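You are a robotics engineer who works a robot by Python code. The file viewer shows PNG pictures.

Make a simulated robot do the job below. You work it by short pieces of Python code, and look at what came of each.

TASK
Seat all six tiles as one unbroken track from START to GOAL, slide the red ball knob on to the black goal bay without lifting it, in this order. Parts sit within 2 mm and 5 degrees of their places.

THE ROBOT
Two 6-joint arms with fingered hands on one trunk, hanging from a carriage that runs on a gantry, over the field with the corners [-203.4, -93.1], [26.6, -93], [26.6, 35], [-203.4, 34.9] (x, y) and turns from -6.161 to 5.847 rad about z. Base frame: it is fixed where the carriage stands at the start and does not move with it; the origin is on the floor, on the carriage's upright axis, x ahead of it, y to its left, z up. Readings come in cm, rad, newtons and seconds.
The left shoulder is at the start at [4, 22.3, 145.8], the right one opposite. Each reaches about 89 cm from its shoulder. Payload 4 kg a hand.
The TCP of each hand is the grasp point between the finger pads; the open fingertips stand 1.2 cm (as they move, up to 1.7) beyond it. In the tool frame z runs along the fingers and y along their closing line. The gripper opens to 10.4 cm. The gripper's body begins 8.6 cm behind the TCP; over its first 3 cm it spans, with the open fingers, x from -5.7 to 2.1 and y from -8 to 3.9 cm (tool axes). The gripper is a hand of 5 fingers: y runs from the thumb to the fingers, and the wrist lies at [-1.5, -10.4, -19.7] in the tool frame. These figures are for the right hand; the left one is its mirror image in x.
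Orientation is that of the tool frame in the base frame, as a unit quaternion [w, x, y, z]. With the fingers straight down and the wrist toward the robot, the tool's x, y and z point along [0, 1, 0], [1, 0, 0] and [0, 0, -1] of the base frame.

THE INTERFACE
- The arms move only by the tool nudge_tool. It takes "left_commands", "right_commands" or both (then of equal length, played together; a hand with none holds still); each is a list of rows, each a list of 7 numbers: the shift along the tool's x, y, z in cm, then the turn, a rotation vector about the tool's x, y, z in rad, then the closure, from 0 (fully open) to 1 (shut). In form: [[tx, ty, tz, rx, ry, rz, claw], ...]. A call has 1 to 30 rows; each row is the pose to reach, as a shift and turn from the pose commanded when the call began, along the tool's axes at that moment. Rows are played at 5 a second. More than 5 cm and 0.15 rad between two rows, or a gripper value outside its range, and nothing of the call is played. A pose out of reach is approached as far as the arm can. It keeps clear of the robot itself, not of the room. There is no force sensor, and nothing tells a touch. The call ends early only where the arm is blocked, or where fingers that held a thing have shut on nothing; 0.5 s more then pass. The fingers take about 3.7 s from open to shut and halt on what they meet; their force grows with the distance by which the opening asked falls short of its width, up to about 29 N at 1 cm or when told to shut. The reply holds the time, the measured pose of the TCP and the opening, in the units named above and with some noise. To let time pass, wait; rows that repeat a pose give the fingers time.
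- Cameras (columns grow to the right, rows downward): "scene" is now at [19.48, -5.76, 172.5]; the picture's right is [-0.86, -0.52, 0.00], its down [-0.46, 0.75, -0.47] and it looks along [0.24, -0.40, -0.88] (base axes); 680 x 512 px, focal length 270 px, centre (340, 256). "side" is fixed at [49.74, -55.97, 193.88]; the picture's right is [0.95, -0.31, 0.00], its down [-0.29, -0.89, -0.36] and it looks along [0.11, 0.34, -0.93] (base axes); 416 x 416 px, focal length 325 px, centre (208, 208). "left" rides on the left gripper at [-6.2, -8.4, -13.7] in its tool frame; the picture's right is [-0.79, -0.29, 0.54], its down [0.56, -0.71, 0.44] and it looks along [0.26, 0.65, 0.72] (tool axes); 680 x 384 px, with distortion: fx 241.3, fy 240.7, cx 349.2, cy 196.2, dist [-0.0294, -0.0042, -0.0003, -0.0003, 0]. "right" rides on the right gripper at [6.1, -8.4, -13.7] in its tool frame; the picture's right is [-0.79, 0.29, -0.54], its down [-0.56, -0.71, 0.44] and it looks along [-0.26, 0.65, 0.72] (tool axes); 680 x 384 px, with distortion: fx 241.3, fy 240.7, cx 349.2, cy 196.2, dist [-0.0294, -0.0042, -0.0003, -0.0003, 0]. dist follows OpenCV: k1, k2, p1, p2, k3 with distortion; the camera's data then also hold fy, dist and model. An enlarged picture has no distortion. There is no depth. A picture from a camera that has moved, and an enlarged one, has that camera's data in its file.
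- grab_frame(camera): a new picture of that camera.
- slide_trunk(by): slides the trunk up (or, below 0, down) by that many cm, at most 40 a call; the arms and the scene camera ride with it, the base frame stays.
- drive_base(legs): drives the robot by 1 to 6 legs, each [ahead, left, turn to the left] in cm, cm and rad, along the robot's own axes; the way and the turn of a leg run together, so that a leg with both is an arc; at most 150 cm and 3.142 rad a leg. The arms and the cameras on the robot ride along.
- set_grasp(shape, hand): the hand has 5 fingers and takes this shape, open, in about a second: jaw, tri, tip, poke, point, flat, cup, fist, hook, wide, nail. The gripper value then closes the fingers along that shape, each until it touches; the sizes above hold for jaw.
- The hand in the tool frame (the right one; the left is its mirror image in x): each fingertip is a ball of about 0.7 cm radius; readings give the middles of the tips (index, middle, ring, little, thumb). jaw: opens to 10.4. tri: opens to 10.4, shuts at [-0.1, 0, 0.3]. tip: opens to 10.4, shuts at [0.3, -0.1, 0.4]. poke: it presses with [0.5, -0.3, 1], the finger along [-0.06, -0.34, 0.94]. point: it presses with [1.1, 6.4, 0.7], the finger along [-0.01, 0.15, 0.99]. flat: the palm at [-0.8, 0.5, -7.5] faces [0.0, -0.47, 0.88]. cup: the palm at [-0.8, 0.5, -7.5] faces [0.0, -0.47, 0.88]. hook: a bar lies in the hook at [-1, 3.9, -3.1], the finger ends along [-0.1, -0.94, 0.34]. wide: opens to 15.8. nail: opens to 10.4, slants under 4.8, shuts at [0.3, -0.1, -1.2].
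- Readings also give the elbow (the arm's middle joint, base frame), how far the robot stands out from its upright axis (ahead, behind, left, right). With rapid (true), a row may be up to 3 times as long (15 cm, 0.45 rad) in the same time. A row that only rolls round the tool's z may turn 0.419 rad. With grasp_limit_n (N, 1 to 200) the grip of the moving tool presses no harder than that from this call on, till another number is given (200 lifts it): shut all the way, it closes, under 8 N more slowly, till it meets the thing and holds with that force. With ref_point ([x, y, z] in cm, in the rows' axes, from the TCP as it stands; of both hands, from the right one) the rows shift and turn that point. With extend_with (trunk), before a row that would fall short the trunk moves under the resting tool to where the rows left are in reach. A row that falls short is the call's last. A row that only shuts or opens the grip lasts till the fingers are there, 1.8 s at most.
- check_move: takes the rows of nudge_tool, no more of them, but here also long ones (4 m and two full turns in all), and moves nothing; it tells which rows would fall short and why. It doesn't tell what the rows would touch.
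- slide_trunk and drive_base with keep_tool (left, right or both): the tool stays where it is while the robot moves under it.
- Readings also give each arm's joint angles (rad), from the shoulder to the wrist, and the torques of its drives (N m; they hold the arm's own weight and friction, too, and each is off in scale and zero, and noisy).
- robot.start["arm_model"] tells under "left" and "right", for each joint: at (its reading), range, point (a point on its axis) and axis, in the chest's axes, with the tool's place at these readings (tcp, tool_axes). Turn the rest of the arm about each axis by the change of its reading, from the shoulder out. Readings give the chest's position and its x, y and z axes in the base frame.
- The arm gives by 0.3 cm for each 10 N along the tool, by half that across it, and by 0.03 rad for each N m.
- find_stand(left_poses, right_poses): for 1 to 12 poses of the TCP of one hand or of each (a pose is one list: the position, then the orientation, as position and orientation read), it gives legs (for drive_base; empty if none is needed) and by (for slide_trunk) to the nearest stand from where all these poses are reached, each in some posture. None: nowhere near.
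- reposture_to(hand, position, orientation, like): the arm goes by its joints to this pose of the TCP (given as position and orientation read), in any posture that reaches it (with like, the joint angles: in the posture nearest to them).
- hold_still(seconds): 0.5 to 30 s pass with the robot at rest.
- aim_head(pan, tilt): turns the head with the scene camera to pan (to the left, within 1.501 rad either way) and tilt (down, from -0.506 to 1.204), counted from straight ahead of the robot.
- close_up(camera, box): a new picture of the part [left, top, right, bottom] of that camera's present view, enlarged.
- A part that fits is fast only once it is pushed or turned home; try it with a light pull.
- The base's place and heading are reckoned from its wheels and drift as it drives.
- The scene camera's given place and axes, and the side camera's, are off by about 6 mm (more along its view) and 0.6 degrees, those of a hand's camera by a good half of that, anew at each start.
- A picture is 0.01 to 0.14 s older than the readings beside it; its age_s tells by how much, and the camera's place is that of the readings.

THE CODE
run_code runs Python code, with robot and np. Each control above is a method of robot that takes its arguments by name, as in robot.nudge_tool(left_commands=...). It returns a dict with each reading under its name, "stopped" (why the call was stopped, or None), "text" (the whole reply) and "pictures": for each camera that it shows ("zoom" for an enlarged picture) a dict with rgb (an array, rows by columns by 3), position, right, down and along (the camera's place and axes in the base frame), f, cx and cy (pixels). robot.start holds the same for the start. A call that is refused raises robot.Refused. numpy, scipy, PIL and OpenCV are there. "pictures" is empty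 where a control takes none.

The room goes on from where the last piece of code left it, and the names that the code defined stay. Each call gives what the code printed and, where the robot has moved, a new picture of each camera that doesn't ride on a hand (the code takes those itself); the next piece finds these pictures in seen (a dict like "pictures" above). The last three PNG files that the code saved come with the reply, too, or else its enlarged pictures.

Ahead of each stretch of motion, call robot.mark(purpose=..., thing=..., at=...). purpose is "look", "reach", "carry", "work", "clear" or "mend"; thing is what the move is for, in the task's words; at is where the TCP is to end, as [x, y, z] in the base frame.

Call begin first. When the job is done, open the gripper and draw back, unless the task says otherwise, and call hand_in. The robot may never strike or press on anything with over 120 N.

Request:
begin()

```text
The code runs in /workdir/runs/start0.
time_s: 0.0
left_position: [59.31, 42.39, 105.88]
left_orientation: [0.0, 0.707, 0.707, -0.001]
left_width: 10.34
left_shape: jaw
left_fingertips: [[-1.06, 5.83, 0.33], [1.08, 5.83, 0.4], [3.16, 5.95, 0.0], [5.55, 5.44, -1.85], [0.05, -5.88, 0.08]]
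left_joint angles: [0.394, 0.407, 0.0, 1.52, 0.412, -1.274, -0.021]
left_joint torques: [14.32, 7.96, -0.01, 6.28, -0.62, 0.74, 0.1]
left_elbow: [19.03, 36.03, 117.78]
right_position: [35.32, -37.95, 105.89]
right_orientation: [0.0, 0.706, 0.708, 0.0]
right_width: 10.39
right_shape: jaw
right_fingertips: [[1.08, 5.77, 0.31], [-1.07, 5.97, 0.48], [-3.1, 5.91, -0.02], [-5.46, 5.48, -1.77], [0.03, -5.85, 0.16]]
right_joint angles: [-0.63, 0.998, 0.0, 2.334, 0.307, -0.949, 0.794]
right_joint torques: [1.65, 10.92, -0.55, 3.13, -1.38, 0.57, -0.01]
right_elbow: [-4.7, -51.09, 128.84]
trunk travel left (down, up): [-71.1, 8.9]
robot x, y, heading: [0.14, -0.2, 0.001]
stands out: [66.8, 12.3, 48.7, 59.4]
chest position: [0.14, 0.01, 145.82]
chest axes: [[1.0, 0.0, 0.0], [0.0, 1.0, 0.0], [0.0, 0.0, 1.0]]
head pan, tilt: [-1.028, 1.079]
at 0 s; pictures: scene, side
```

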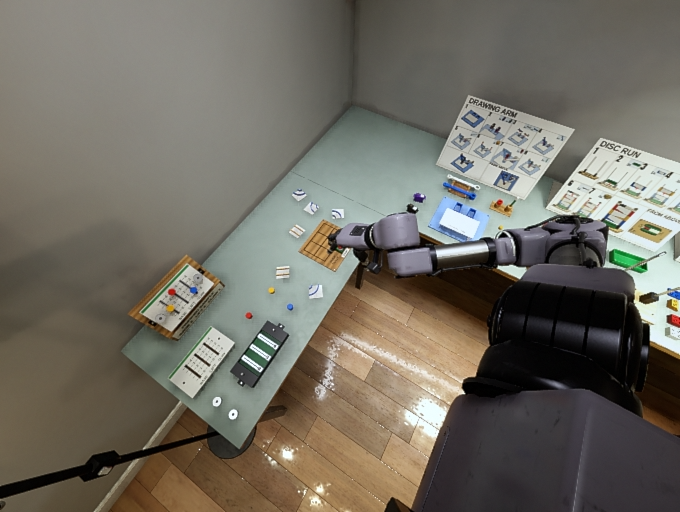

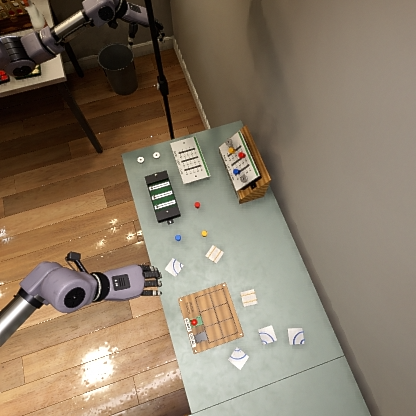

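```python
from PIL import Image
import cv2
def save(p,name,s=1):
    im=Image.fromarray(np.asarray(p['rgb']).astype(np.uint8))
    if s!=1: im=im.resize((int(im.width*s),int(im.height*s)),Image.LANCZOS)
    im.save(name)
z1=robot.close_up(camera='side',box=[150,230,320,400])['pictures']['zoom']
z2=robot.close_up(camera='side',box=[172,277,252,357])['pictures']['zoom']
z3=robot.close_up(camera='scene',box=[255,175,385,305])['pictures']['zoom']
for z in (z1,z2,z3): print({k:(v if k!='rgb' else v.shape) for k,v in z.items()})
save(z1,'z1.png',2);save(z2,'z2.png',2);save(z3,'z3.png',2)
print(robot.start['arm_model'])
print(robot.start.keys())
```

```text
{'position': array([ 49.74, -55.97, 193.88]), 'right': array([ 0.95  , -0.3124,  0.    ]), 'down': array([-0.2916, -0.8869, -0.3584]), 'along': array([ 0.112 ,  0.3405, -0.9336]), 'f': 794.4, 'cx': 141.9, 'cy': -53.8, 'age_s': 0.045, 'rgb': (416, 416, 3)}
{'position': array([ 49.74, -55.97, 193.88]), 'right': array([ 0.95  , -0.3124,  0.    ]), 'down': array([-0.2916, -0.8869, -0.3584]), 'along': array([ 0.112 ,  0.3405, -0.9336]), 'f': 1688.2, 'cx': 187.2, 'cy': -358.8, 'age_s': 0.045, 'rgb': (416, 416, 3)}
{'position': array([ 19.48,  -5.76, 172.5 ]), 'right': array([-0.8564, -0.5163,  0.    ]), 'down': array([-0.455 ,  0.7548, -0.4726]), 'along': array([ 0.244 , -0.4047, -0.8813]), 'f': 1061.4, 'cx': 418.8, 'cy': 319.0, 'age_s': 0.026, 'rgb': (512, 680, 3)}
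{'left': {'at': [0.39514, 0.40631, 0.0, 1.52018, 0.4119, -1.27357, -0.02077], 'range': [[-1.15192, 2.96706], [-0.40143, 2.56563], [0.0, 0.0], [0.03491, 2.51327], [-2.86234, 2.86234], [-2.00713, 2.00713], [-3.00197, 3.00197]], 'point': [[4.0, 15.24, 0.0], [4.0, 22.3, 0.0], [7.65, 26.38, -8.75], [18.96, 35.9, -28.01], [29.18, 37.29, -27.25], [48.81, 43.97, -20.16], [52.12, 43.97, -24.55]], 'axis': [[0.0, -1.0, 0.0], [0.9229, 0.0, 0.3849], [0.0, 0.0, 0.0], [0.1521, -0.9186, -0.3648], [-0.9397, -0.02, -0.3415], [0.0167, -0.9998, 0.0125], [-0.6018, -0.0001, 0.7986]], 'slides': [False, False, False, False, False, False, False], 'tcp': [59.25, 42.47, -39.89], 'tool_axes': [[-0.0001, 1.0, 0.0], [1.0, 0.0001, 0.0], [0.0, 0.0, -1.0]]}, 'right': {'at': [-0.62937, 0.9978, 0.0, 2.33403, 0.30735, -0.94894, 0.79465], 'range': [[-1.15192, 2.96706], [-0.40143, 2.56563], [0.0, 0.0], [0.03491, 2.51327], [-2.86234, 2.86234], [-2.00713, 2.00713], [-3.00197, 3.00197]], 'point': [[4.0, -15.23, 0.0], [4.0, -22.3, 0.0], [0.71, -30.97, -4.52], [-4.54, -51.22, -16.86], [4.41, -47.31, -20.26], [24.89, -39.5, -20.15], [28.19, -39.49, -24.55]], 'axis': [[0.0, -1.0, 0.0], [-0.8084, 0.0, 0.5886], [0.0, 0.0, 0.0], [0.4946, -0.5422, 0.6793], [0.8048, 0.5808, -0.1224], [0.5707, -0.7004, 0.4286], [0.6015, 0.0012, -0.7989]], 'slides': [False, False, False, False, False, False, False], 'tcp': [35.32, -37.97, -39.88], 'tool_axes': [[-0.0009, 1.0, 0.0008], [1.0, 0.0009, -0.0005], [-0.0005, 0.0008, -1.0]]}}
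dict_keys(['stopped', 'text', 'time_s', 'left_position', 'left_orientation', 'left_width', 'left_shape', 'left_fingertips', 'left_joint angles', 'left_joint torques', 'left_elbow', 'right_position', 'right_orientation', 'right_width', 'right_shape', 'right_fingertips', 'right_joint angles', 'right_joint torques', 'right_elbow', 'trunk travel left (down, up)', 'robot x, y, heading', 'stands out', 'chest position', 'chest axes', 'head pan, tilt', 'pictures', 'arm_model'])
at 0 s; pictures: z1.png, z2.png, z3.png
```

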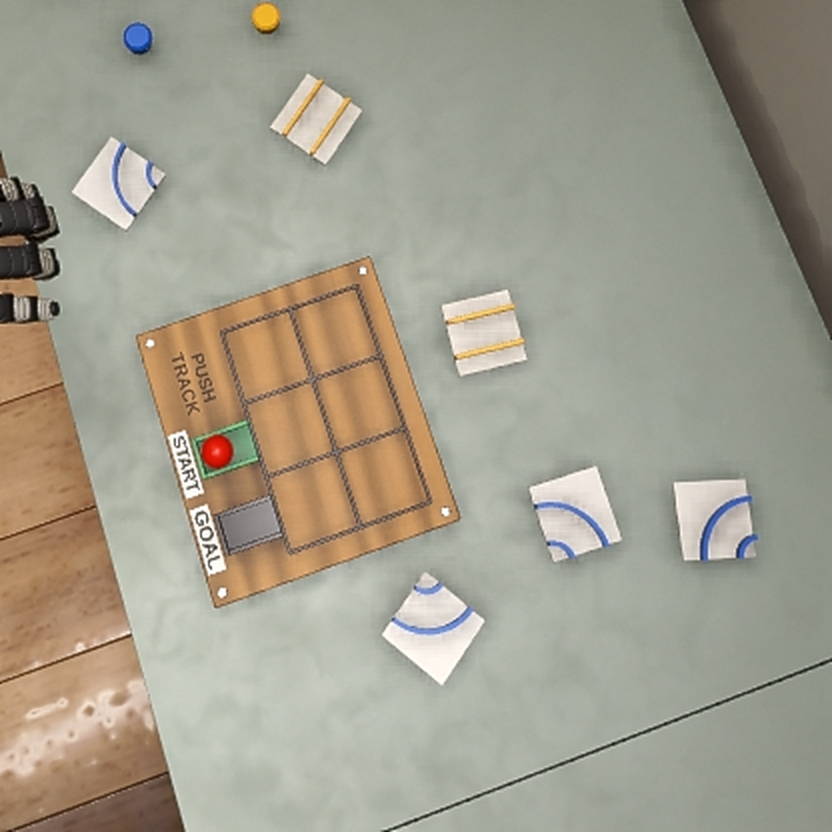

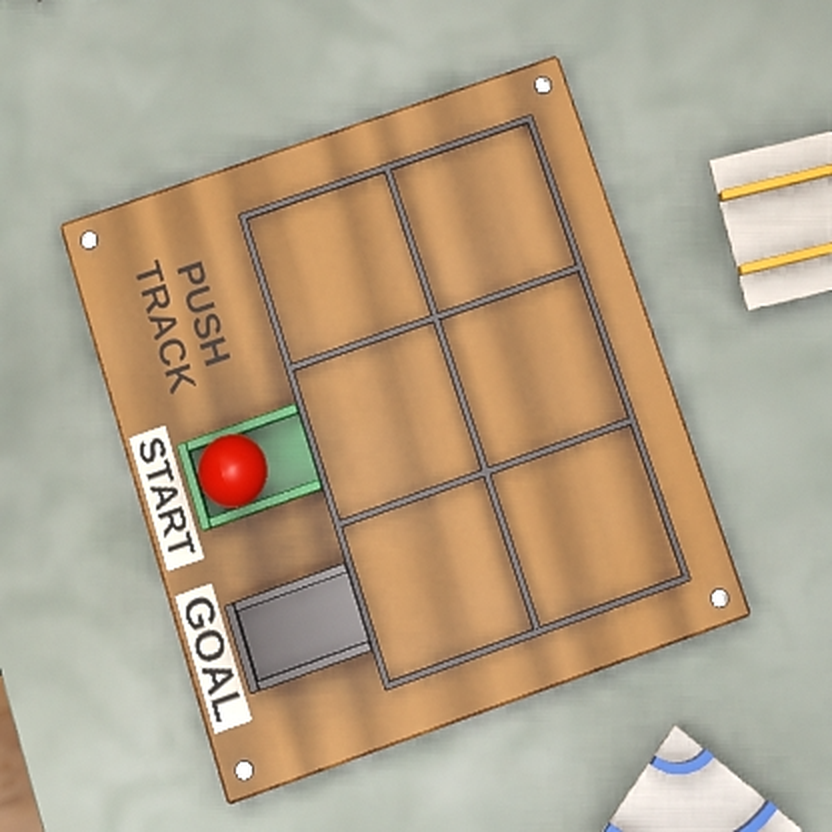

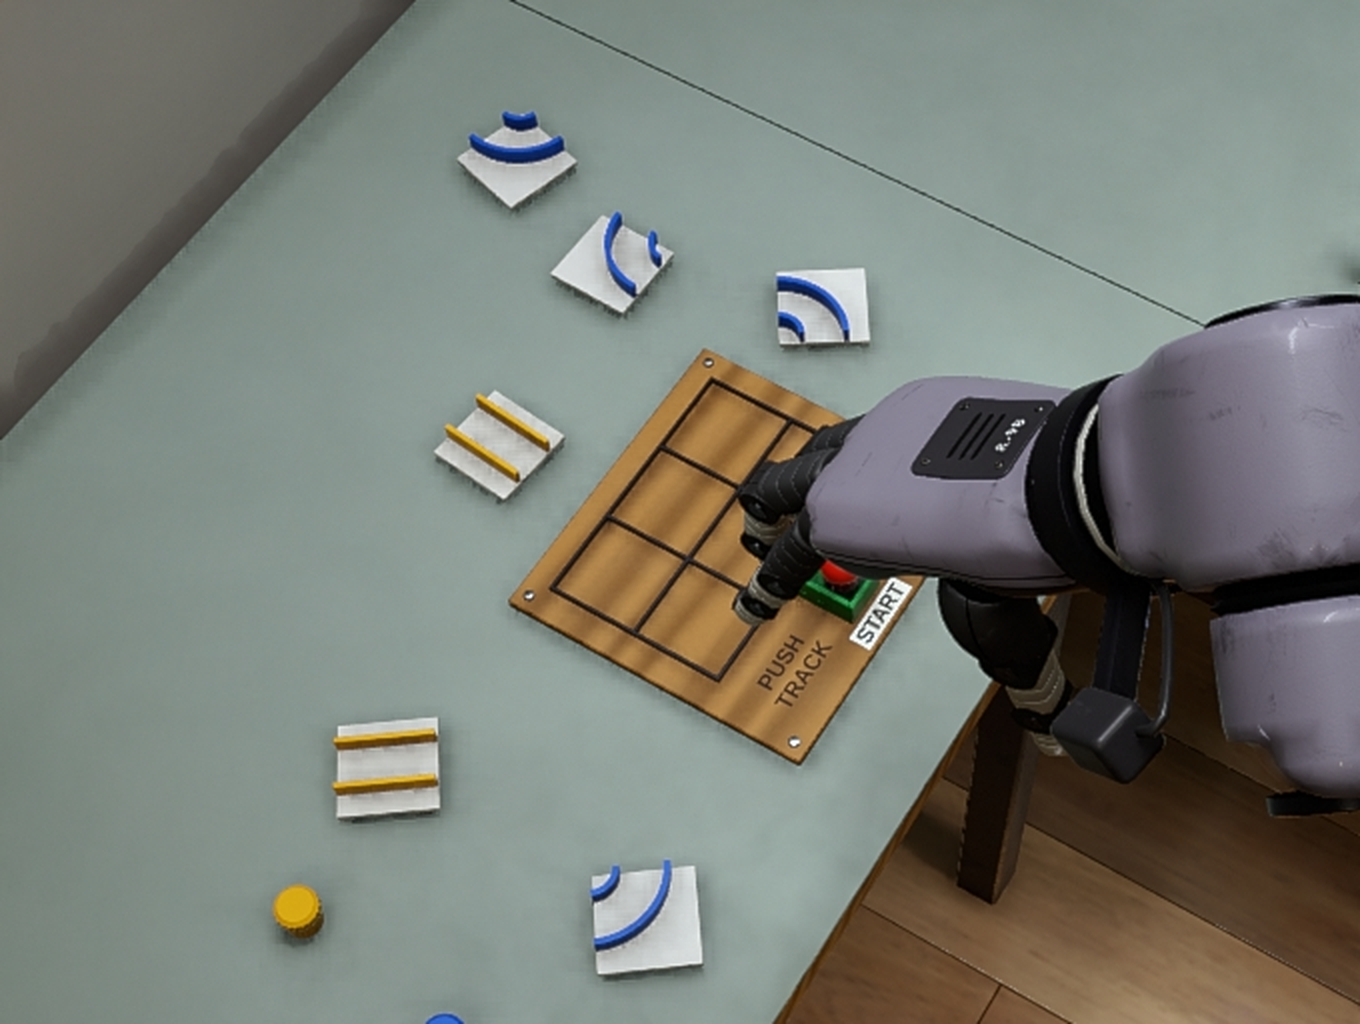

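```python
pr=robot.grab_frame(camera='right')['pictures']['right']
print({k:(v if k!='rgb' else v.shape) for k,v in pr.items()})
save(pr,'a.png',2)
zs1=robot.close_up(camera='scene',box=[265,225,378,310])['pictures']['zoom']
zs2=robot.close_up(camera='scene',box=[270,180,383,265])['pictures']['zoom']
zs3=robot.close_up(camera='scene',box=[270,258,330,303])['pictures']['zoom']
save(zs3,'b.png',2);save(zs2,'c.png',2)
print(zs3['f'],zs2['f'])
```

```text
{'position': array([ 26.8 , -31.84, 119.51]), 'right': array([ 0.2886, -0.7887,  0.5428]), 'down': array([-0.7053, -0.5585, -0.4365]), 'along': array([ 0.6474, -0.2569, -0.7175]), 'f': 241.3, 'cx': 349.2, 'cy': 196.2, 'fy': 240.7, 'dist': array([-0.0294, -0.0042, -0.0003, -0.0003,  0.    ]), 'model': 'radial', 'age_s': 0.028, 'rgb': (384, 680, 3)}
3054.2 1621.7
at 0 s; pictures: a.png, b.png, c.png
```

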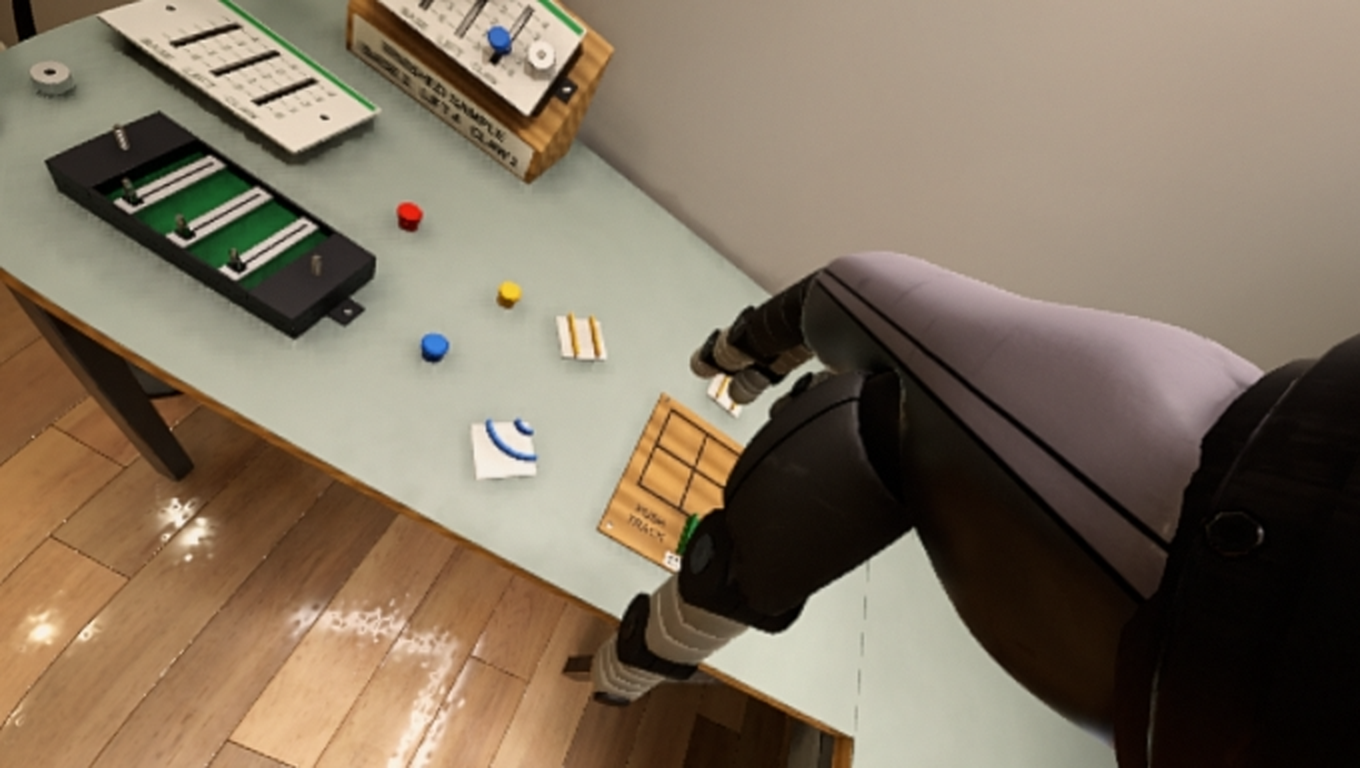

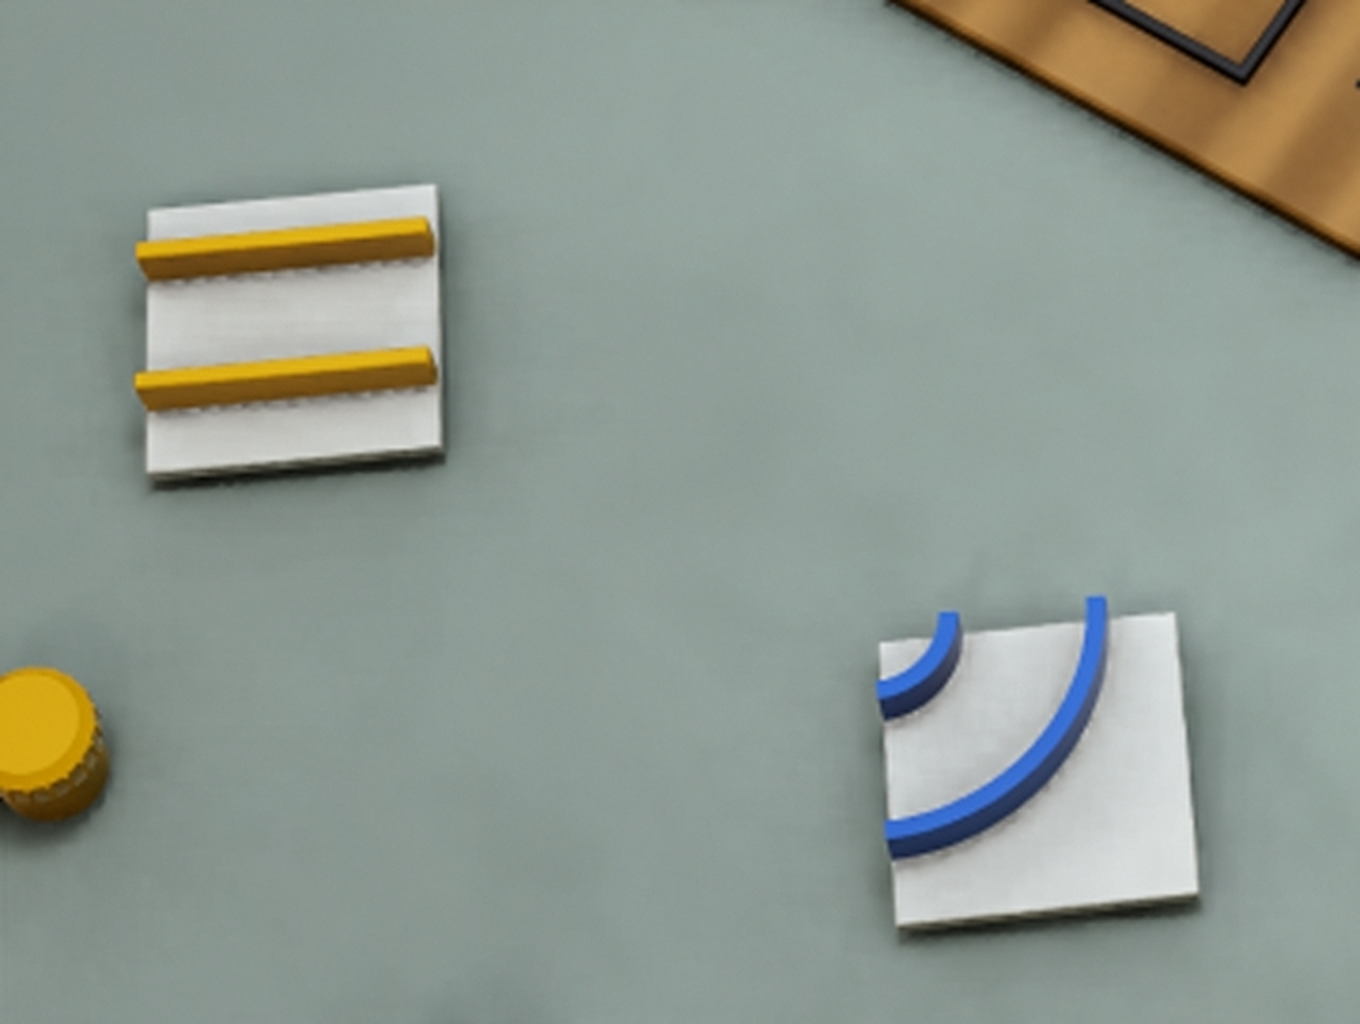

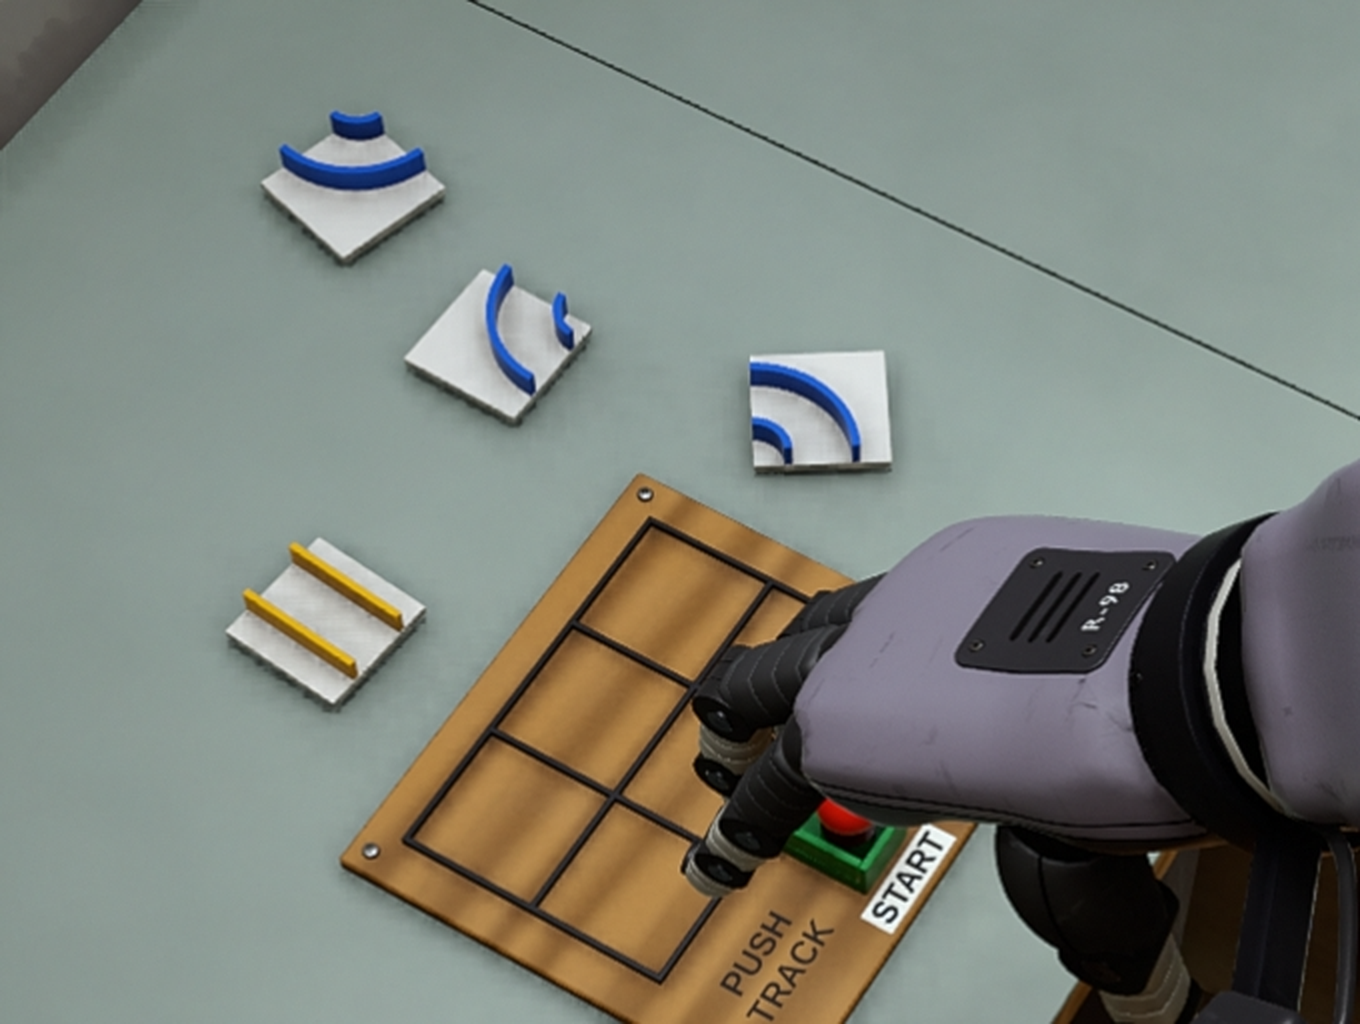

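```python
from scipy.spatial.transform import Rotation as Rot
from scipy.optimize import least_squares
np.set_printoptions(precision=3,suppress=True,linewidth=160)
def ray(p,u,v,s=1):
    u=u/s;v=v/s
    if 'dist' in p:
        K=np.array([[p['f'],0,p['cx']],[0,p['fy'],p['cy']],[0,0,1]])
        x,y=cv2.undistortPoints(np.array([[[u,v]]],float),K,np.array(p['dist']))[0,0]
    else: x,y=(u-p['cx'])/p['f'],(v-p['cy'])/p['f']
    d=np.array(p['right'])*x+np.array(p['down'])*y+np.array(p['along'])
    return np.array(p['position'],float),d/np.linalg.norm(d)
def onz(p,u,v,z,s=1):
    o,d=ray(p,u,v,s);return o+d*(z-o[2])/d[2]
def tri(rays):
    A=np.zeros((3,3));b=np.zeros(3)
    for o,d in rays:
        M=np.eye(3)-np.outer(d,d);A+=M;b+=M@o
    x=np.linalg.solve(A,b)
    return x,[round(float(np.linalg.norm(np.cross(x-o,d))),2) for o,d in rays]
def proj(p,P):
    P=np.atleast_2d(P)-np.array(p['position'])
    z=P@np.array(p['along']);x=P@np.array(p['right'])/z;y=P@np.array(p['down'])/z
    if 'dist' in p:
        k1,k2,p1,p2,k3=p['dist'];r2=x*x+y*y;g=1+k1*r2+k2*r2**2+k3*r2**3
        x,y=x*g+2*p1*x*y+p2*(r2+2*x*x),y*g+p1*(r2+2*y*y)+2*p2*x*y
    return np.stack([p['f']*x+p['cx'],p.get('fy',p['f'])*y+p['cy']],1)
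for n,a,b in [('sFL',(543,85),(529,596)),('sFR',(720,597),(708,362)),('sNL',(89,240),(794,742)),('gFL',(530,120),(553,589)),('gFR',(686,578),(713,380)),('gNL',(243,217),(720,679)),('bFL',(558,57),(509,602)),('bNL',(62,226),(801,763)),('bFR',(750,615),(704,348))]:
    print(n,tri([ray(z2,*a,2),ray(z3,*b,2)]))
print(tri([ray(z2,62,226,2),ray(z3,801,763,2),ray(pr,598,528,2)]))
print(tri([ray(z2,558,57,2),ray(z3,509,602,2),ray(pr,663,394,2)]))
for n,a,b,c in [('A',(72,192),(1198,892),(476,478)),('A',(112,137),(897,925),(471,424)),('A',(127,230),(1174,613),(537,474)),('S',(309,73),(147,472),(556,317)),('S',(270,125),(442,447),(562,357)),('S',(323,164),(436,184),(606,359))]:
    print(n,tri([ray(z1,*a,2),ray(zs3,*b,2)]),tri([ray(z1,*a,2),ray(zs3,*b,2),ray(pr,*c,2)]))
```

```text
sFL (array([ 60.058, -42.974,  78.501]), [0.13, 0.13])
sFR (array([ 60.132, -59.862,  78.495]), [0.12, 0.12])
sNL (array([ 44.211, -43.004,  78.421]), [0.19, 0.19])
gFL (array([ 59.256, -43.931,  78.507]), [0.12, 0.12])
gFR (array([ 59.282, -59.003,  78.487]), [0.1, 0.1])
gNL (array([ 49.198, -43.948,  78.583]), [0.11, 0.11])
bFL (array([ 60.846, -42.243,  78.269]), [0.11, 0.11])
bNL (array([ 43.433, -42.291,  78.16 ]), [0.14, 0.14])
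bFR (array([ 60.889, -60.657,  78.292]), [0.14, 0.14])
(array([ 43.432, -42.377,  78.428]), [0.1, 0.25, 0.23])
(array([ 60.809, -42.422,  78.253]), [0.13, 0.27, 0.35])
A (array([ 41.87 , -31.109,  78.525]), [0.18, 0.18]) (array([ 41.892, -31.239,  78.548]), [0.17, 0.26, 0.25])
A (array([ 45.726, -28.135,  78.522]), [0.17, 0.17]) (array([ 45.753, -28.281,  78.447]), [0.18, 0.26, 0.28])
A (array([ 44.873, -34.977,  78.439]), [0.16, 0.16]) (array([ 44.875, -35.155,  78.546]), [0.15, 0.3, 0.35])
S (array([ 60.919, -28.153,  78.639]), [0.09, 0.09]) (array([ 60.959, -28.299,  78.459]), [0.16, 0.19, 0.28])
S (array([ 56.929, -31.018,  78.777]), [0.07, 0.07]) (array([ 56.949, -31.174,  78.622]), [0.16, 0.19, 0.3])
S (array([ 59.769, -34.932,  78.908]), [0.17, 0.17]) (array([ 59.771, -35.054,  78.857]), [0.14, 0.26, 0.23])
at 0 s; pictures: none, as the robot has not moved
```

```python
h1=robot.close_up(camera='right',box=[212,202,292,247])['pictures']['zoom']
h2=robot.close_up(camera='right',box=[270,190,440,290])['pictures']['zoom']
h3=robot.close_up(camera='right',box=[255,149,325,189])['pictures']['zoom']
save(h1,'a.png',2);save(h2,'b.png',2);save(h3,'c.png',2)
for z in (h1,h2,h3): print({k:(v if k!='rgb' else v.shape) for k,v in z.items()})
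```

```text
{'position': array([ 26.8 , -31.84, 119.51]), 'right': array([ 0.289, -0.789,  0.543]), 'down': array([-0.705, -0.558, -0.436]), 'along': array([ 0.647, -0.257, -0.718]), 'f': 2013.9, 'cx': 1157.6, 'cy': -47.0, 'age_s': 0.028, 'rgb': (385, 680, 3)}
{'position': array([ 26.8 , -31.84, 119.51]), 'right': array([ 0.289, -0.789,  0.543]), 'down': array([-0.705, -0.558, -0.436]), 'along': array([ 0.647, -0.257, -0.718]), 'f': 918.2, 'cx': 317.4, 'cy': 23.6, 'age_s': 0.028, 'rgb': (385, 680, 3)}
{'position': array([ 26.8 , -31.84, 119.51]), 'right': array([ 0.289, -0.789,  0.543]), 'down': array([-0.705, -0.558, -0.436]), 'along': array([ 0.647, -0.257, -0.718]), 'f': 2301.5, 'cx': 907.0, 'cy': 453.8, 'age_s': 0.028, 'rgb': (385, 680, 3)}
at 0 s; pictures: a.png, b.png, c.png
```

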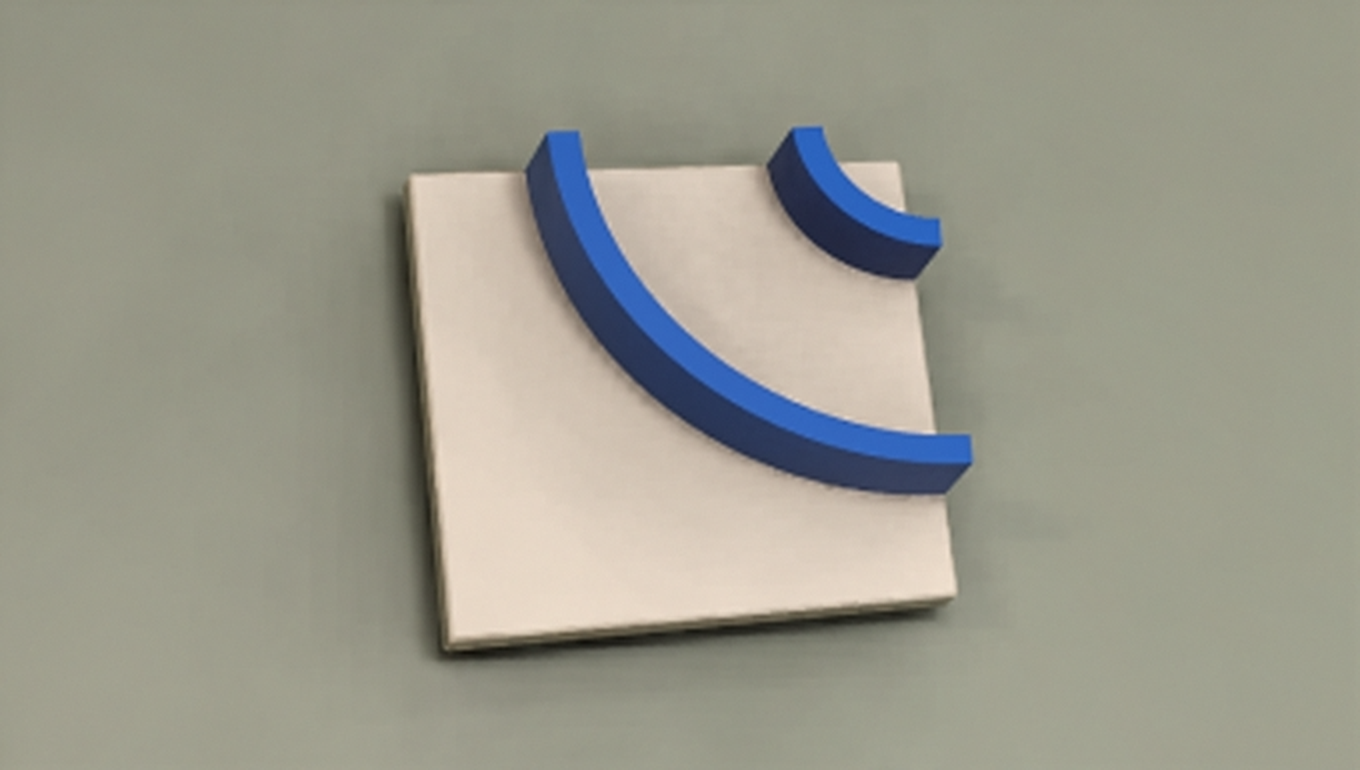

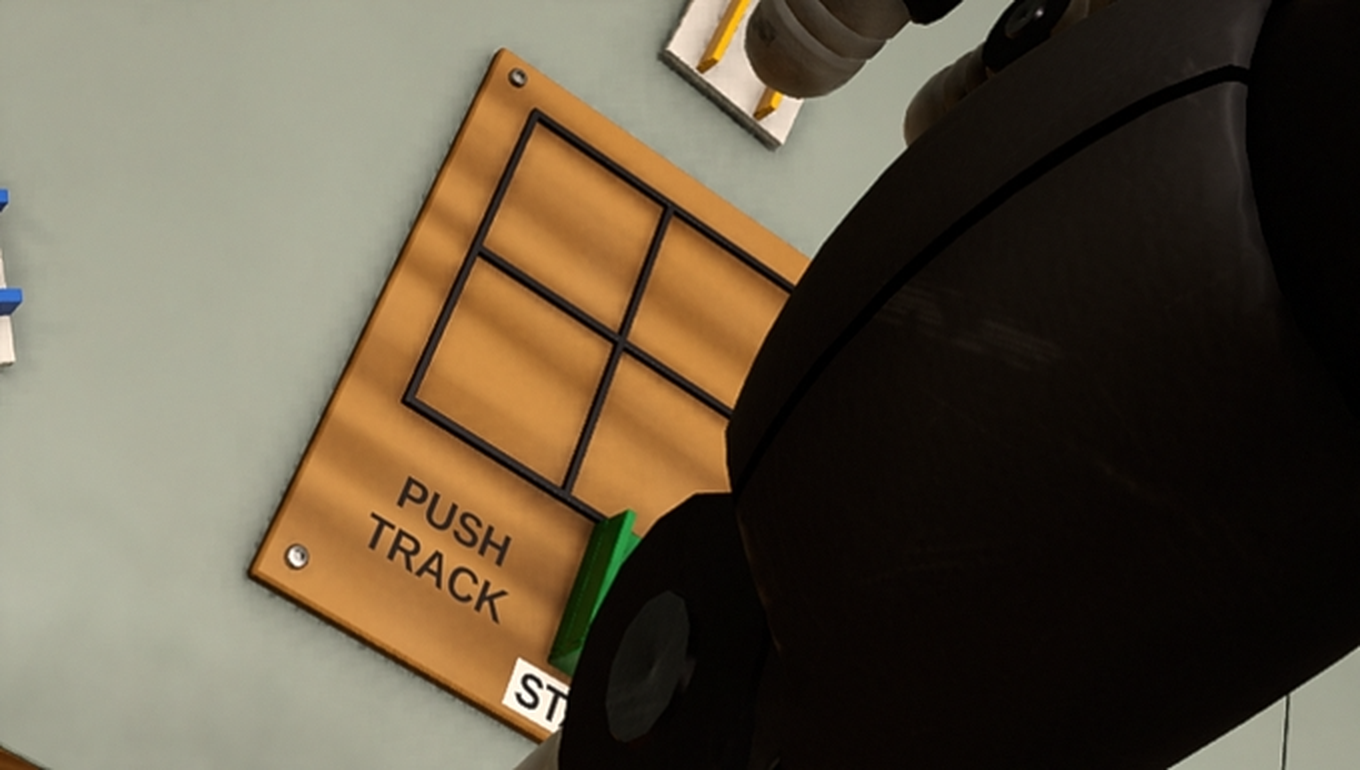

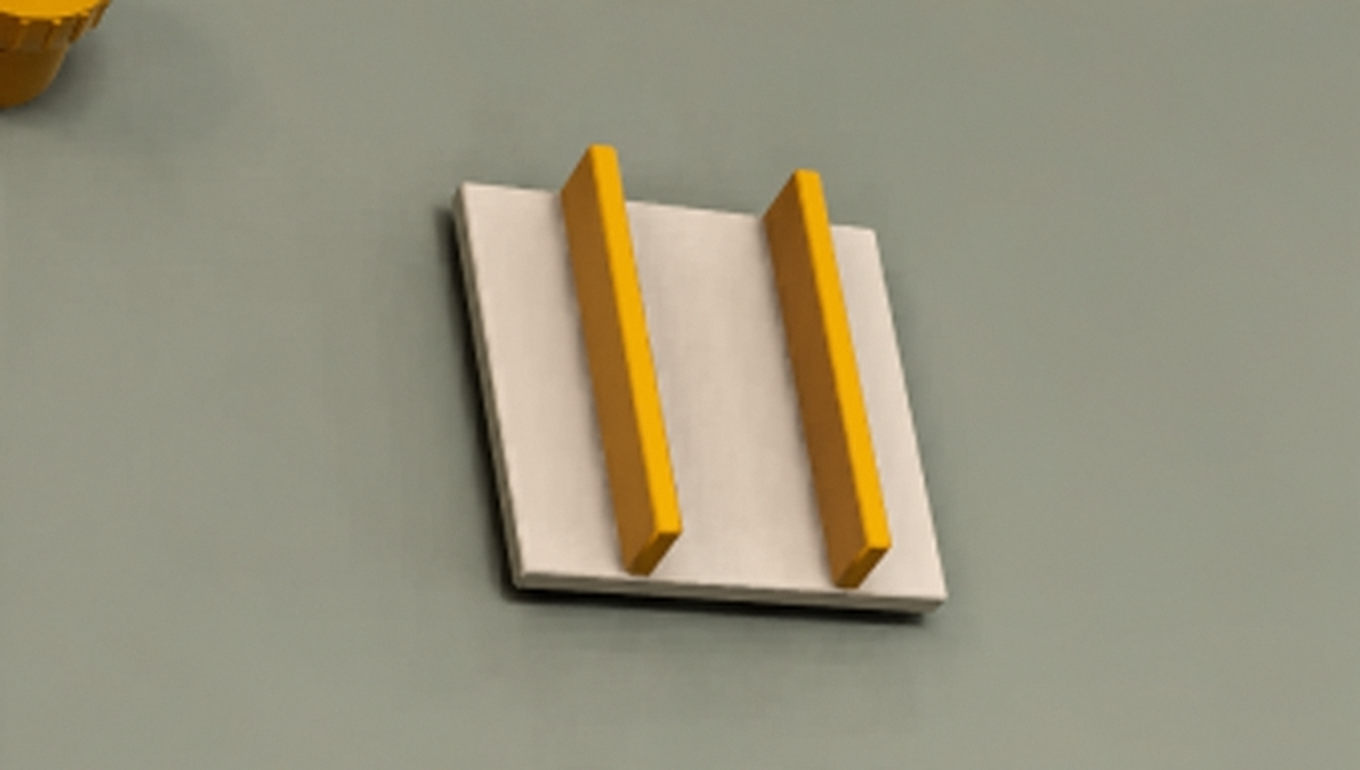

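```python
def height(p,base,top,z,s=2):
    P=onz(p,*base,z,s);o,d=ray(p,*top,s)
    x,e=tri([(P,np.array([0,0,1.])),(o,d)]);return x[2]-z,e
zt=78.55
c=[onz(h1,*q,zt,2) for q in [(411,175),(898,162),(956,596),(449,640)]]
print(np.array(c),[np.linalg.norm(c[i]-c[i-1]) for i in range(4)])
print(height(h1,(525,173),(548,132),zt),height(h1,(945,492),(972,462),zt),height(h1,(915,279),(942,246),zt))
for q in [(548,132),(578,131),(793,128),(821,127),(939,219),(942,246),(969,435),(972,462)]:
    P=onz(h1,*q,zt+1.0,2);print(np.linalg.norm((P-c[1])[:2]))
c=[onz(h3,*q,zt,2) for q in [(461,182),(873,230),(946,598),(521,571)]]
print(np.array(c),[np.linalg.norm(c[i]-c[i-1]) for i in range(4)])
print(height(h3,(625,572),(657,531),zt),height(h3,(835,585),(868,546),zt),height(h3,(946,598),(936,612),zt))
for q in [(657,531),(682,532),(866,545),(891,546)]:
    P=onz(h3,*q,zt+1.0,2);print(P,np.linalg.norm((P-c[3])[:2]))
g=[onz(h2,*q,78.5,2) for q in [(536,111),(410,397),(623,339),(671,205),(568,494),(479,245)]]
print(np.array(g))
AM=robot.start['arm_model']
def fk(q,hand='right'):
    m=AM[hand];R=np.eye(3);t=np.zeros(3);pts=[]
    for i in range(7):
        a=np.array(m['axis'][i]);p=np.array(m['point'][i]);pts.append(R@p+t)
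        if not a.any():continue
        Ri=Rot.from_rotvec(a/np.linalg.norm(a)*(q[i]-m['at'][i])).as_matrix()
        t=t+R@(p-Ri@p);R=R@Ri
    return R@np.array(m['tcp'])+t,R@np.array(m['tool_axes']).T,np.array(pts)
def Rdown(psi):
    c,s=np.cos(np.radians(psi)),np.sin(np.radians(psi))
    return np.array([[-s,c,0],[c,s,0],[0,0,-1.]]).T
idx=[0,1,3,4,5,6]
def ik(P,R,q0,hand='right'):
    rg=np.array(AM[hand]['range'])[idx]
    def f(x):
        q=np.zeros(7);q[idx]=x;p,r,_=fk(q,hand)
        return np.r_[(p-P)/20,Rot.from_matrix(R.T@r).as_rotvec()]
    s=least_squares(f,np.clip(np.array(q0)[idx],rg[:,0]+1e-4,rg[:,1]-1e-4),bounds=(rg[:,0],rg[:,1]),xtol=1e-6,ftol=1e-6)
    q=np.zeros(7);q[idx]=s.x;return q,np.linalg.norm(s.fun)*20
q0=robot.start['right_joint angles']
for P in [(40,-20,-45),(45,-30,-40),(35,-20,-50),(50,-20,-35)]:
    print(P)
    for sg in (1,-1):
        q,e=ik(np.array(P),Rdown(0),q0)
        for psi in range(0,sg*181,sg*15):
            q,e=ik(np.array(P),Rdown(psi),q)
            if e>0.05: print('  fail',psi,q);break
            if psi%45==0: print('  ',psi,q)
```

```text
[[ 45.738 -28.628  78.55 ]
 [ 48.72  -32.491  78.55 ]
 [ 44.822 -35.469  78.55 ]
 [ 41.846 -31.576  78.55 ]] [np.float64(4.882562849975463), np.float64(4.880396029446563), np.float64(4.905165689552006), np.float64(4.900291996953807)]
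(np.float64(1.0596678216603976), [0.0, 0.0]) (np.float64(0.936430818577918), [0.0, 0.0]) (np.float64(0.9536549963971481), [0.0, 0.0])
3.7875957251821792
3.5005106711716394
1.3746169085311495
1.087235394196651
1.0784658008976304
1.3856167548660083
3.4948025118949
3.7894176088616036
[[ 60.944 -28.649  78.55 ]
 [ 63.902 -32.561  78.55 ]
 [ 59.983 -35.499  78.55 ]
 [ 57.    -31.572  78.55 ]] [np.float64(4.908981743216907), np.float64(4.904212342205156), np.float64(4.897397062625371), np.float64(4.931531789229703)]
(np.float64(0.9121501068470508), [0.01, 0.01]) (np.float64(0.8961058466783669), [0.01, 0.01]) (np.float64(-0.3064719208044977), [0.01, 0.01])
[ 57.693 -32.473  79.55 ] 1.1365797668525561
[ 57.87  -32.691  79.55 ] 1.417634638567626
[ 59.15  -34.377  79.55 ] 3.5343149096497792
[ 59.338 -34.608  79.55 ] 3.83225759275617
[[ 59.494 -44.429  78.5  ]
 [ 49.395 -44.456  78.5  ]
 [ 54.481 -49.512  78.5  ]
 [ 59.445 -49.496  78.5  ]
 [ 49.424 -49.543  78.5  ]
 [ 54.472 -44.496  78.5  ]]
(40, -20, -45)
   0 [-0.19  -0.348  0.     2.14  -0.241 -1.281 -0.193]
   45 [-0.1    0.025  0.     2.151  0.46  -1.556 -0.666]
   90 [ 0.108  0.135  0.     1.954  0.847 -1.922 -1.22 ]
  fail 105 [ 0.152  0.144  0.     1.887  0.91  -2.007 -1.425]
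   0 [-0.19  -0.348  0.     2.14  -0.241 -1.281 -0.193]
  fail -15 [-0.187 -0.401  0.     2.092 -0.421 -1.229  0.053]
(45, -30, -40)
   0 [-0.022  0.148  0.     2.146  0.117 -1.474  0.081]
   45 [ 0.036  0.493  0.     2.066  0.87  -1.467 -0.472]
   90 [ 0.285  0.459  0.     1.793  1.181 -1.888 -1.185]
  fail 105 [ 0.334  0.432  0.     1.728  1.2   -2.007 -1.406]
   0 [-0.022  0.148  0.     2.146  0.117 -1.474  0.081]
   -45 [ 0.064 -0.172  0.     1.978 -0.596 -1.52   0.623]
   -90 [ 0.242 -0.226  0.     1.685 -0.907 -1.834  1.332]
  fail -120 [ 0.323 -0.216  0.     1.524 -0.907 -2.007  1.819]
(35, -20, -50)
   0 [-0.376 -0.341  0.     2.125 -0.198 -1.085 -0.2  ]
   45 [-0.28   0.025  0.     2.149  0.466 -1.391 -0.744]
   90 [-0.063  0.134  0.     1.982  0.809 -1.81  -1.315]
  fail 120 [ 0.023  0.114  0.     1.866  0.831 -2.007 -1.75 ]
   0 [-0.376 -0.341  0.     2.125 -0.198 -1.085 -0.2  ]
  fail -15 [-0.375 -0.401  0.     2.074 -0.398 -1.024  0.074]
(50, -20, -35)
   0 [ 0.222 -0.303  0.     2.029 -0.275 -1.587 -0.132]
   45 [ 0.298  0.022  0.     2.017  0.475 -1.797 -0.555]
  fail 90 [ 0.455  0.154  0.     1.78   0.945 -2.007 -1.095]
   0 [ 0.222 -0.303  0.     2.029 -0.275 -1.587 -0.132]
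  fail -30 [ 0.248 -0.401  0.     1.902 -0.65  -1.531  0.319]
at 0 s; pictures: none, as the robot has not moved
```

```python
from scipy.ndimage import map_coordinates,gaussian_filter
HR=0.9
def Rz(a): return Rot.from_euler('z',a,degrees=True).as_matrix()
def seg(a,b,n): return np.linspace(a,b,n)
def model(kind):
    # tile frame: origin mid of plate top; curve: arc centre at (2.5,2.5); straight: rails along x
    h=2.45;L=[]
    C=np.array([[h,h,0],[-h,h,0],[-h,-h,0],[h,-h,0]])
    for i in range(4): L.append(('plate',seg(C[i],C[(i+1)%4],24)))
    if kind=='c':
        for r in (1.15,1.45,3.55,3.85):
            a0=np.arcsin(0.05/r);a=np.linspace(a0,np.pi/2-a0,10 if r<2 else 26)
            L.append(('rail',np.stack([2.5-r*np.cos(a),2.5-r*np.sin(a),0*a+HR],1)))
    else:
        for y in (-1.35,-1.05,1.05,1.35): L.append(('rail',seg([-h,y,HR],[h,y,HR],24)))
    return L
def draw(p,items,name,s=2):
    im=np.array(Image.fromarray(p['rgb'].astype(np.uint8)).resize((p['rgb'].shape[1]*s,p['rgb'].shape[0]*s),Image.LANCZOS))
    for L,R,t,col in items:
        for k,P in L:
            uv=proj(p,P@R.T+t)*s-0.5
            cv2.polylines(im,[np.round(uv*16).astype(np.int32)],False,col,1,cv2.LINE_AA,4)
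    if name: Image.fromarray(im).save(name)
    return im
def pose_from_corners(p,uv,z,s=2):
    # corners counter-clockwise seen from above, first = tile (+,+)
    P=np.array([onz(p,*q,z,s) for q in uv]);c=P.mean(0)
    a=[np.exp(1j*(np.arctan2(*(P[i]-c)[[1,0]])-np.pi/4-i*np.pi/2)) for i in range(4)]
    return c,np.degrees(np.angle(np.mean(a))),np.mean(np.linalg.norm(P-c,axis=1))*2**.5
T0={}
for n,k,uv in [('A','c',[(165,176),(112,137),(72,192),(127,230)]),('B','c',[(426,572),(382,634),(442,685),(485,621)]),('C','c',[(554,561),(621,540),(597,466),(530,487)]),('D','c',[(756,557),(745,479),(673,481),(684,560)]),('S1','s',[(361,111),(309,73),(270,125),(323,164)][1:]+[(361,111)]),('S2','s',[(508,290),(441,304),(460,376),(527,360)])]:
    c,a,sz=pose_from_corners(z1,uv,78.55);T0[n]=(k,c,a);print(n,c,a,sz)
draw(z1,[(model(k),Rz(a),c,(255,0,0)) for k,c,a in T0.values()],'a.png',3)
G=np.array([onz(z2,*q,78.5,2) for q in [(243,217),(388,169),(530,120),(293,368),(437,319),(580,268),(340,523),(486,472),(632,422),(388,686),(536,630),(686,578)]])
print(G,G.mean(0))
print('ball',tri([ray(z2,232,470,2),ray(zs2,846,812,2)]))
zb=robot.close_up(camera='side',box=[180,310,215,345])['pictures']['zoom'];save(zb,'b.png',2)
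```

```text
A [ 45.127 -31.686  78.55 ] -52.68105252784805 4.845886191806999
B [ 56.737 -66.399  78.55 ] 33.53262499218169 4.846086943600309
C [ 68.267 -62.779  78.55 ] 177.67391646768812 4.822679063232738
D [ 77.048 -66.047  78.55 ] -105.74355963242702 4.909235261451817
S1 [ 60.248 -31.571  78.55 ] 35.337104467093084 4.838225972934509
S2 [ 66.599 -49.758  78.55 ] -5.628457113763971 4.911445788749926
[[ 49.105 -43.999  78.5  ]
 [ 54.147 -44.03   78.5  ]
 [ 59.156 -43.999  78.5  ]
 [ 49.227 -49.054  78.5  ]
 [ 54.172 -49.069  78.5  ]
 [ 59.156 -49.015  78.5  ]
 [ 49.218 -54.041  78.5  ]
 [ 54.166 -54.044  78.5  ]
 [ 59.156 -54.075  78.5  ]
 [ 49.165 -59.109  78.5  ]
 [ 54.143 -59.017  78.5  ]
 [ 59.196 -59.057  78.5  ]] [ 54.167 -51.542  78.5  ]
ball (array([ 46.634, -51.407,  80.596]), [0.2, 0.2])
at 0 s; pictures: a.png, b.png
```

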